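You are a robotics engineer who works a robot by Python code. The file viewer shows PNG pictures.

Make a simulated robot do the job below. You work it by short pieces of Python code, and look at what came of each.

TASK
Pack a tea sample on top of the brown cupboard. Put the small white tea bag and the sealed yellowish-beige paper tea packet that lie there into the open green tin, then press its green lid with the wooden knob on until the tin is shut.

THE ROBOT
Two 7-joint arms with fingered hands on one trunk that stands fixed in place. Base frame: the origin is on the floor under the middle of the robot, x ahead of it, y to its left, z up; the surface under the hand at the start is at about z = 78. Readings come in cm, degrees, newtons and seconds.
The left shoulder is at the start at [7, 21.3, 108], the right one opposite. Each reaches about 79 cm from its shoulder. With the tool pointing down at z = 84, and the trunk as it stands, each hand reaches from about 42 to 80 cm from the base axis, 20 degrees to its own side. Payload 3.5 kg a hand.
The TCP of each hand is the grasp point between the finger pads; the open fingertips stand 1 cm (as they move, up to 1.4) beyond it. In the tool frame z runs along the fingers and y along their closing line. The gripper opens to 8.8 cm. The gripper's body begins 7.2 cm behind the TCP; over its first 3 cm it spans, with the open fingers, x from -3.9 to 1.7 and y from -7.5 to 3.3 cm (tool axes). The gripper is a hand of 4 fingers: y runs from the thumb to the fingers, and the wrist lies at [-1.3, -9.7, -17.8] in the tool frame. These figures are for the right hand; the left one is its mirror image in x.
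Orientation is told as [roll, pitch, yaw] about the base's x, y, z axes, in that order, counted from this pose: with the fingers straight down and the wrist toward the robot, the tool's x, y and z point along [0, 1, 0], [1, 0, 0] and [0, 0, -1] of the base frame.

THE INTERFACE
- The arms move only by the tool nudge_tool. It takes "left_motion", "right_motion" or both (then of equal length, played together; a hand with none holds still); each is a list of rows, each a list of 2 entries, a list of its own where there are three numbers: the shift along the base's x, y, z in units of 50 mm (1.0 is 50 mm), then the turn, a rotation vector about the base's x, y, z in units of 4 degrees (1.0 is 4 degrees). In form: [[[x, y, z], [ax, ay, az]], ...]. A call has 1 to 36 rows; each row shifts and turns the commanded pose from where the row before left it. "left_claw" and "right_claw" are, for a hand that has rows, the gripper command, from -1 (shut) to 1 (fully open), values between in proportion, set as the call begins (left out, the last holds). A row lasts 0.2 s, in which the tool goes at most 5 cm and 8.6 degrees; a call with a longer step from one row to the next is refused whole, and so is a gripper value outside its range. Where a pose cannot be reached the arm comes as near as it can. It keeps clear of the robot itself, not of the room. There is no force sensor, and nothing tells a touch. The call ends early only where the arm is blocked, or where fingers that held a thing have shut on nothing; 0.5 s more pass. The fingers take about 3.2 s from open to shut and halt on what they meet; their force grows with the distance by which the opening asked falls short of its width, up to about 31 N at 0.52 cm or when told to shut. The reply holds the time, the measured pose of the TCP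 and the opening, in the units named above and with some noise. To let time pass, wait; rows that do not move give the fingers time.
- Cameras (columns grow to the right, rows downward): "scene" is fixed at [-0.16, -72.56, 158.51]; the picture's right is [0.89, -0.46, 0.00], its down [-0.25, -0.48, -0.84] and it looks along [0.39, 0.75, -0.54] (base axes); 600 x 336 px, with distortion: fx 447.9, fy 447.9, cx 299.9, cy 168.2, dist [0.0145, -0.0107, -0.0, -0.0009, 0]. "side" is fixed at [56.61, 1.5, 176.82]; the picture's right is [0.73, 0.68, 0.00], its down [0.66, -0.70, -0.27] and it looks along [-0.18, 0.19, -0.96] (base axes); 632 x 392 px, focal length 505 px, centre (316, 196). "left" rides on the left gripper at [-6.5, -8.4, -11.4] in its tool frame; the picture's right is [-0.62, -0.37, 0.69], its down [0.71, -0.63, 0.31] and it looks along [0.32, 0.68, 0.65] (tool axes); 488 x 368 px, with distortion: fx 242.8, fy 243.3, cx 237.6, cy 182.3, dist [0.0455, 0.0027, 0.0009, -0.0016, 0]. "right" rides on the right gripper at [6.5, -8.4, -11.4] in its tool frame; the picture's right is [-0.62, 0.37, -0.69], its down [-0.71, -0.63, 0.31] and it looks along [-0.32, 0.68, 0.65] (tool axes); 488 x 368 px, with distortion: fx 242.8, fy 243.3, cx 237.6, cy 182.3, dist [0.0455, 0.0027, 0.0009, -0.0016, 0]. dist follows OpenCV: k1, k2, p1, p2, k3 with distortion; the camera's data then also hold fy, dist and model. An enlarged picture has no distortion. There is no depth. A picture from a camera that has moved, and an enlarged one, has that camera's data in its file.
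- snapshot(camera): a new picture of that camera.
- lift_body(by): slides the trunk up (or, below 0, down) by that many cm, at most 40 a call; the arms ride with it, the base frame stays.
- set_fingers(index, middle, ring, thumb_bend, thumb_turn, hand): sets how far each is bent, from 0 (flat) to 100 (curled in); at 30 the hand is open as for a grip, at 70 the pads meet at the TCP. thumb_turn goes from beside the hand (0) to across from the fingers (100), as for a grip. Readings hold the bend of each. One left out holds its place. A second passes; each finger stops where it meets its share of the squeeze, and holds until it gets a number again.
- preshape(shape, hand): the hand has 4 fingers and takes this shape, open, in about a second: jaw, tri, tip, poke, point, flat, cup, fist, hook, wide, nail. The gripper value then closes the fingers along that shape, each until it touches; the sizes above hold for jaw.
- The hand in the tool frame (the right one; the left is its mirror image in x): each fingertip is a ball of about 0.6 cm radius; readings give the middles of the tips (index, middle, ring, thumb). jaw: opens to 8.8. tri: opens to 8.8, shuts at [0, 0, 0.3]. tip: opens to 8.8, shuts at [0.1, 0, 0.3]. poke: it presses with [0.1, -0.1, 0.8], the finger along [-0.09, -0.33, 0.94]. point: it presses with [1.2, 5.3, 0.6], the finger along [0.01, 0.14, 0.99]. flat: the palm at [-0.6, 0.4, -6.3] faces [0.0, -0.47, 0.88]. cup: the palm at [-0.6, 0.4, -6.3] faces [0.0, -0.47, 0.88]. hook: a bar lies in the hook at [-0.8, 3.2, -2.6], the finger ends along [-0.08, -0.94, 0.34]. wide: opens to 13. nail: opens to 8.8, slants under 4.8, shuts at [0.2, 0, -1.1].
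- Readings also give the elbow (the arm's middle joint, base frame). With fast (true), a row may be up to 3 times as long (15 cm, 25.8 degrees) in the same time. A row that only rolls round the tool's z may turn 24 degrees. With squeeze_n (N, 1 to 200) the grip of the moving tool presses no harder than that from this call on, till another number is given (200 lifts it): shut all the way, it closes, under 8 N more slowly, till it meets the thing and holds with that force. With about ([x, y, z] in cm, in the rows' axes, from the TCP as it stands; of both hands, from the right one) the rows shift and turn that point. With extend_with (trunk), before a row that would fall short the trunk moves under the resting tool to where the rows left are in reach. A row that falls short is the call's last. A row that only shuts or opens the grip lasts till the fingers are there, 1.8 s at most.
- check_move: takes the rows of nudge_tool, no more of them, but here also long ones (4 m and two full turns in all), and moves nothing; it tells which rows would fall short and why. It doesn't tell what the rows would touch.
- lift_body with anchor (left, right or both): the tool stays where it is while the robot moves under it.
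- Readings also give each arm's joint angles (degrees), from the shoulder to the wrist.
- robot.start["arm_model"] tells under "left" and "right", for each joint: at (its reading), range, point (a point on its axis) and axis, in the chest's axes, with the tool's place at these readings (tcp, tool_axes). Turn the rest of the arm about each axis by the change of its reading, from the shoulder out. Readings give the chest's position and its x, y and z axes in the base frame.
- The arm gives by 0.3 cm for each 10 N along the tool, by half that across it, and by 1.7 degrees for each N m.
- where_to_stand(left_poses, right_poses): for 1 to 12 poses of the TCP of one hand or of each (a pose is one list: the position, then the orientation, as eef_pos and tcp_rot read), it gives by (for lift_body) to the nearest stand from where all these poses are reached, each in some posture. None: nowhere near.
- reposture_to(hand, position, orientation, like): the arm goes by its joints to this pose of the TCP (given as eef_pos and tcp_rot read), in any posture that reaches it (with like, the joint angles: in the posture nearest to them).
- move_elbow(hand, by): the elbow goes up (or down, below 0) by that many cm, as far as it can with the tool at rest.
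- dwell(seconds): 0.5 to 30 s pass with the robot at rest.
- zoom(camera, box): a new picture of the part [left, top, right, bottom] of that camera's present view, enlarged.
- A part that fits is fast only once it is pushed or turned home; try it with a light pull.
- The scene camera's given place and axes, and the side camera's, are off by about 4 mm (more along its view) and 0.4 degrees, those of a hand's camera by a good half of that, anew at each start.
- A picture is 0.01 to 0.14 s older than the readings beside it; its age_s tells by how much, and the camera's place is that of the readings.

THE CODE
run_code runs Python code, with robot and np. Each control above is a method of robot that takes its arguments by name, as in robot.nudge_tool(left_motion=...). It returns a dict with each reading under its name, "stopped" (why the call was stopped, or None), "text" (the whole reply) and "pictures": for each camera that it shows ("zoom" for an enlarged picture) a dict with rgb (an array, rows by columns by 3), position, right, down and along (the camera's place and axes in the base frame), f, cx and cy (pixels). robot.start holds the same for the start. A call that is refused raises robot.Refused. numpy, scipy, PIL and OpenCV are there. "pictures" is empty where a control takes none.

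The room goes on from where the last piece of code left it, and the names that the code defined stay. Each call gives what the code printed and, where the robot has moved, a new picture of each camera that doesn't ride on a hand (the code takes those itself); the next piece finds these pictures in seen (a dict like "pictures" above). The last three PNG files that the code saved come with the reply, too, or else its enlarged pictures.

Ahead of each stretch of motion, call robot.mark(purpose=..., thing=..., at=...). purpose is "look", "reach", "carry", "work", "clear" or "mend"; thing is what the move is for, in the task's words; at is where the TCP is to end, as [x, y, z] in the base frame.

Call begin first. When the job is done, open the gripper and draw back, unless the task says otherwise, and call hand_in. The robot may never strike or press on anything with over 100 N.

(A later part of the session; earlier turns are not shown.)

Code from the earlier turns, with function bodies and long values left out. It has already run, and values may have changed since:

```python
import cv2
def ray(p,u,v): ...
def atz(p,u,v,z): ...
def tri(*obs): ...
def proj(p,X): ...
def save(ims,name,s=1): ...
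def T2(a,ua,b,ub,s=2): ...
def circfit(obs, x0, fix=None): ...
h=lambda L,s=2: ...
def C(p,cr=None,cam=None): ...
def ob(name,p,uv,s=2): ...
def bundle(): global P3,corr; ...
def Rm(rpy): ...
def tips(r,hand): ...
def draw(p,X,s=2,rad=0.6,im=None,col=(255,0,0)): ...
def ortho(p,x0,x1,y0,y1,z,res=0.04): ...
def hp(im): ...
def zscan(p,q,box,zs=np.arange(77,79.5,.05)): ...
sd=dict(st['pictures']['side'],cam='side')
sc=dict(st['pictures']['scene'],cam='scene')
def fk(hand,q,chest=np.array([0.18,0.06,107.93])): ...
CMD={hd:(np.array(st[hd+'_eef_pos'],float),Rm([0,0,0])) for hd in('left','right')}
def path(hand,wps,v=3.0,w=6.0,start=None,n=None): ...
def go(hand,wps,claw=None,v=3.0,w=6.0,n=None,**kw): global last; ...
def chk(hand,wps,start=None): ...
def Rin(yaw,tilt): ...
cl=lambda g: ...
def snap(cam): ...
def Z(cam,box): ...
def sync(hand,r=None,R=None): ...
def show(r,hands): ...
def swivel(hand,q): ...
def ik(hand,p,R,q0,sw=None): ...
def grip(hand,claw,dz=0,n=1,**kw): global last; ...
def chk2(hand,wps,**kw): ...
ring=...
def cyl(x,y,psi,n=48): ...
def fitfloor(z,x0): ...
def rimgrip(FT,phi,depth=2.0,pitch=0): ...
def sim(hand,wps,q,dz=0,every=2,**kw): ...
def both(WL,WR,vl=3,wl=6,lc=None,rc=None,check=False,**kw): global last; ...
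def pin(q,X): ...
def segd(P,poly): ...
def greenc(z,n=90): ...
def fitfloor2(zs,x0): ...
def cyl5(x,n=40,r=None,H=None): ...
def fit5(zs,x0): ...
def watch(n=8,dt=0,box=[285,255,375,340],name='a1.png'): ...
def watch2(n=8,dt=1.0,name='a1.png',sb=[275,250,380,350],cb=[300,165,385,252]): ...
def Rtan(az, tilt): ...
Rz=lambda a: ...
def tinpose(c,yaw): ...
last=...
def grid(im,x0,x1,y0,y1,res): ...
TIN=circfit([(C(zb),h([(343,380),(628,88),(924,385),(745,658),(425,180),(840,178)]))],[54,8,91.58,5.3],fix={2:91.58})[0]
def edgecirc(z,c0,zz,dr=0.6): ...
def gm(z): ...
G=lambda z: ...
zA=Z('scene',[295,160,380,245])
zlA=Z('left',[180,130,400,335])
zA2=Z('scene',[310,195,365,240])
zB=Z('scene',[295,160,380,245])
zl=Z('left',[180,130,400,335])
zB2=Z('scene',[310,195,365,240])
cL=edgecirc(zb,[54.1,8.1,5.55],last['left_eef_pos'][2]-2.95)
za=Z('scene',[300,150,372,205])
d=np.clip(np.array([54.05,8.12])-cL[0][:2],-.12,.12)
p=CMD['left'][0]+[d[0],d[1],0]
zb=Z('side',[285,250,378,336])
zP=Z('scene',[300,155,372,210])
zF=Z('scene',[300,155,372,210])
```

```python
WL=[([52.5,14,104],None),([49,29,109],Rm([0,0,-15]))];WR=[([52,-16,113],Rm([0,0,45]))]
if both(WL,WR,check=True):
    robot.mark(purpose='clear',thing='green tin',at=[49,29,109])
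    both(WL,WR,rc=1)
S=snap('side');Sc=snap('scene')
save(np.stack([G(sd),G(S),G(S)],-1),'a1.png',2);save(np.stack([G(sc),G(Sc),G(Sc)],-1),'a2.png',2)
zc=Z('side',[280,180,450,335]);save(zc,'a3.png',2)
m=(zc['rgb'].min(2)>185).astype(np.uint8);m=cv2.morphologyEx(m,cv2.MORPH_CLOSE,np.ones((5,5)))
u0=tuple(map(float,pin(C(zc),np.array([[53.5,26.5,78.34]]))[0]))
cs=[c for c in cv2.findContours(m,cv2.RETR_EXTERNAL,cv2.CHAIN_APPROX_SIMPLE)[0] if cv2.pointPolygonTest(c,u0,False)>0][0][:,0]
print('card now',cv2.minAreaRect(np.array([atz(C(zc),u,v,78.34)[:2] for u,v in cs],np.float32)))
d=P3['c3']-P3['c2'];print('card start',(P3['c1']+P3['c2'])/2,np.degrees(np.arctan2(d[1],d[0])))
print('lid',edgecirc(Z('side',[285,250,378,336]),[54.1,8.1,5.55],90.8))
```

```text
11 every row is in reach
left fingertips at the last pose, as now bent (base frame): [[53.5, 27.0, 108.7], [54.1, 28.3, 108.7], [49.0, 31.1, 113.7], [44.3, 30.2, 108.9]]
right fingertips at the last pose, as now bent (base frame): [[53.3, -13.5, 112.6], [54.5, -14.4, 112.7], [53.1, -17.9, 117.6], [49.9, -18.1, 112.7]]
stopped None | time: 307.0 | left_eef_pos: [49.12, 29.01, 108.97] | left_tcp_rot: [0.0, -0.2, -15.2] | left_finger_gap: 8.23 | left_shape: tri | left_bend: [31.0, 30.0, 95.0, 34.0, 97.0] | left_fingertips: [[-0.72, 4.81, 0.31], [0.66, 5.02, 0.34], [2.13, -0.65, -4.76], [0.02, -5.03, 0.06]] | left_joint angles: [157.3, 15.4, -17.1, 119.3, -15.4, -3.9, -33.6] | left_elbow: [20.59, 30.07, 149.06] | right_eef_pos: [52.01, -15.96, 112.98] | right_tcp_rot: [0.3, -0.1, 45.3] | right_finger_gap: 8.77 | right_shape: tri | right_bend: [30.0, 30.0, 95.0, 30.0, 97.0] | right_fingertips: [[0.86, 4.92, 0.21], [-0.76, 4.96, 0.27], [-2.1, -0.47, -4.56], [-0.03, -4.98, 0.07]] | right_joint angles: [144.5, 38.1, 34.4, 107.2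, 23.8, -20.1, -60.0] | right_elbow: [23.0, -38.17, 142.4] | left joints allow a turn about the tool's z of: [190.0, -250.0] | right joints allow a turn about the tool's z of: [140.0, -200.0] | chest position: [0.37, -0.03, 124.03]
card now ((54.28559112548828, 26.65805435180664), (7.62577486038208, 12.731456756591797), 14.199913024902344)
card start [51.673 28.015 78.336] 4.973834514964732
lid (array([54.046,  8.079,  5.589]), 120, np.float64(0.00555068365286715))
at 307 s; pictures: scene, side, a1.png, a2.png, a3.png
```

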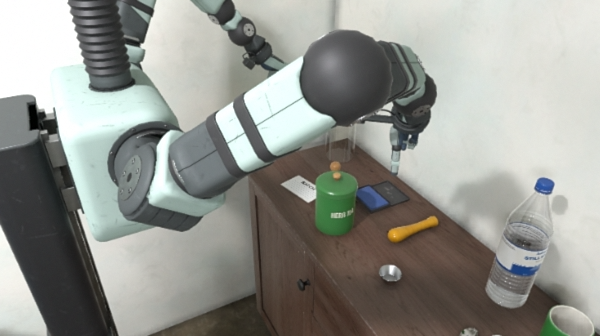

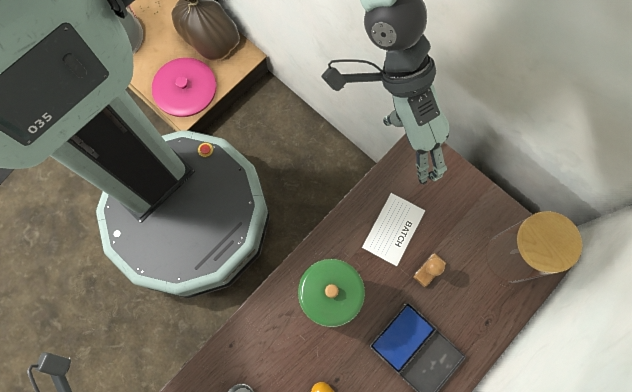

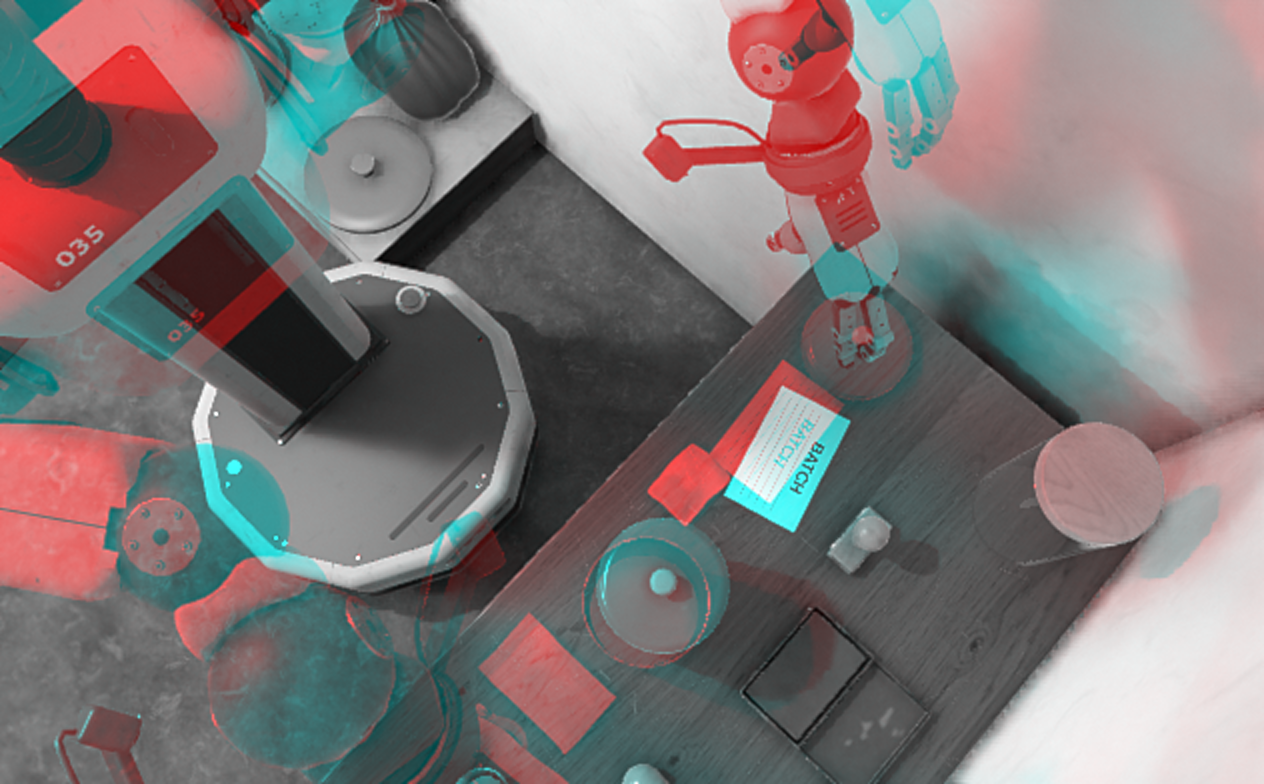

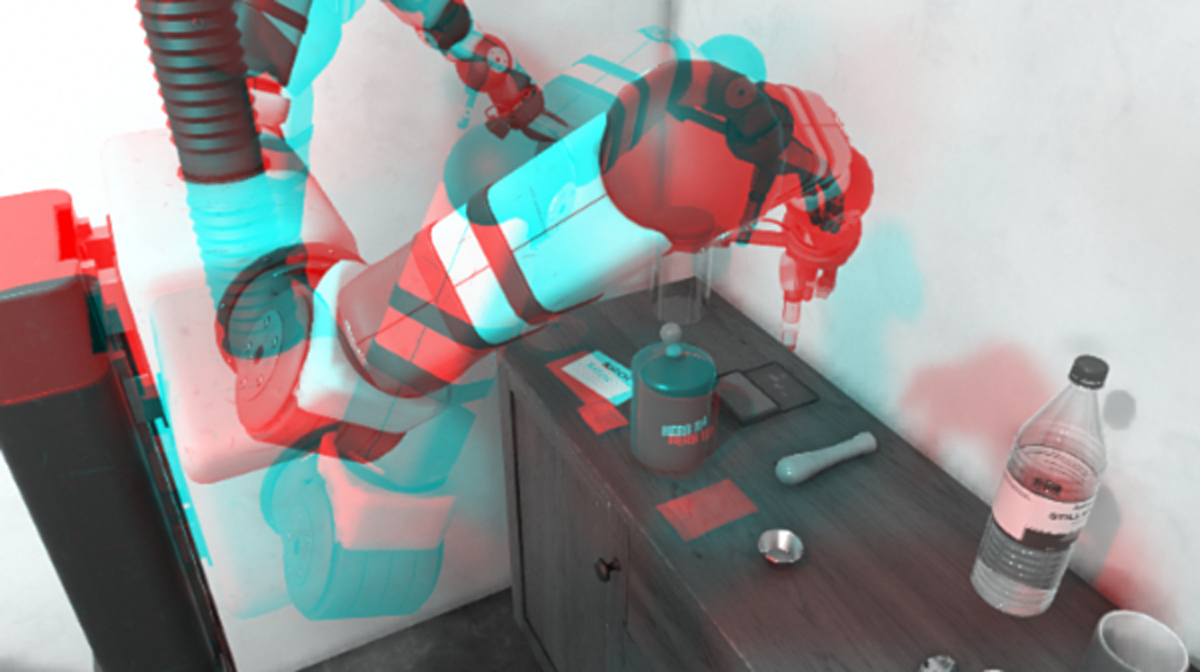

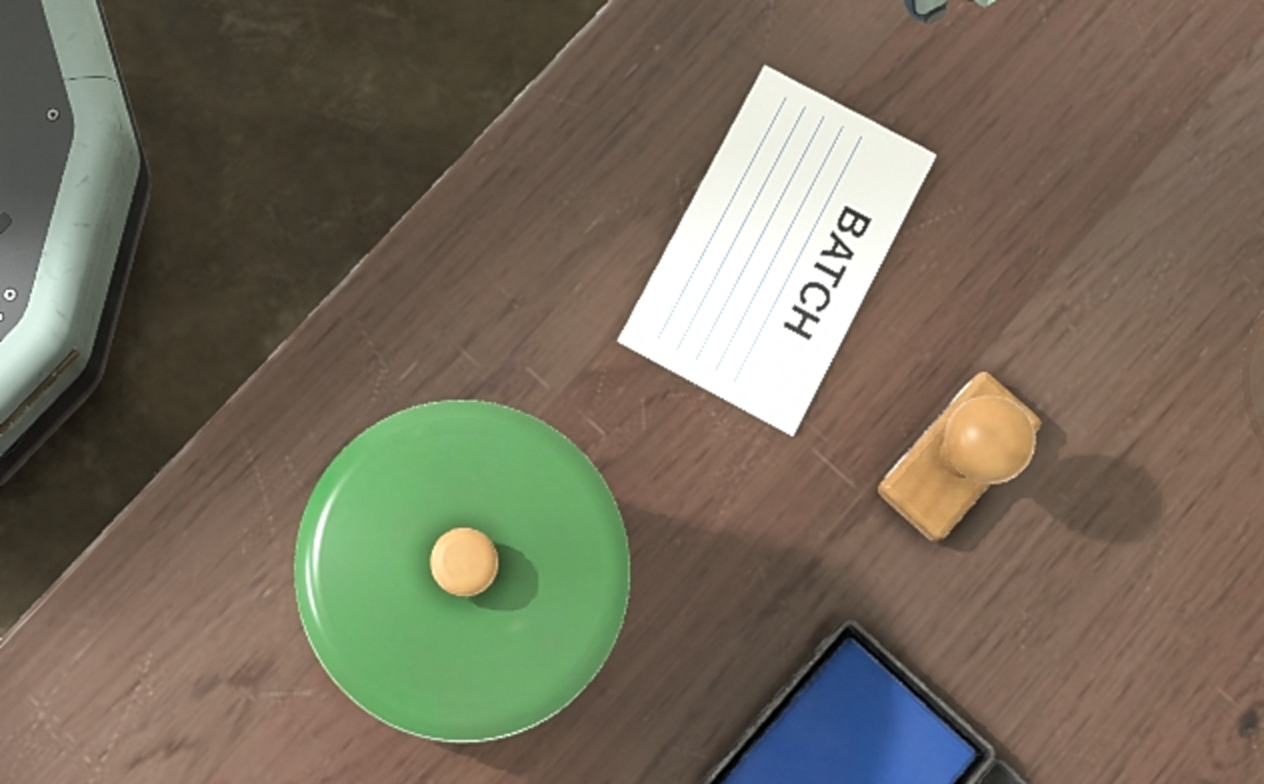

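Request:
hand_in()

```text
Handed in.
```

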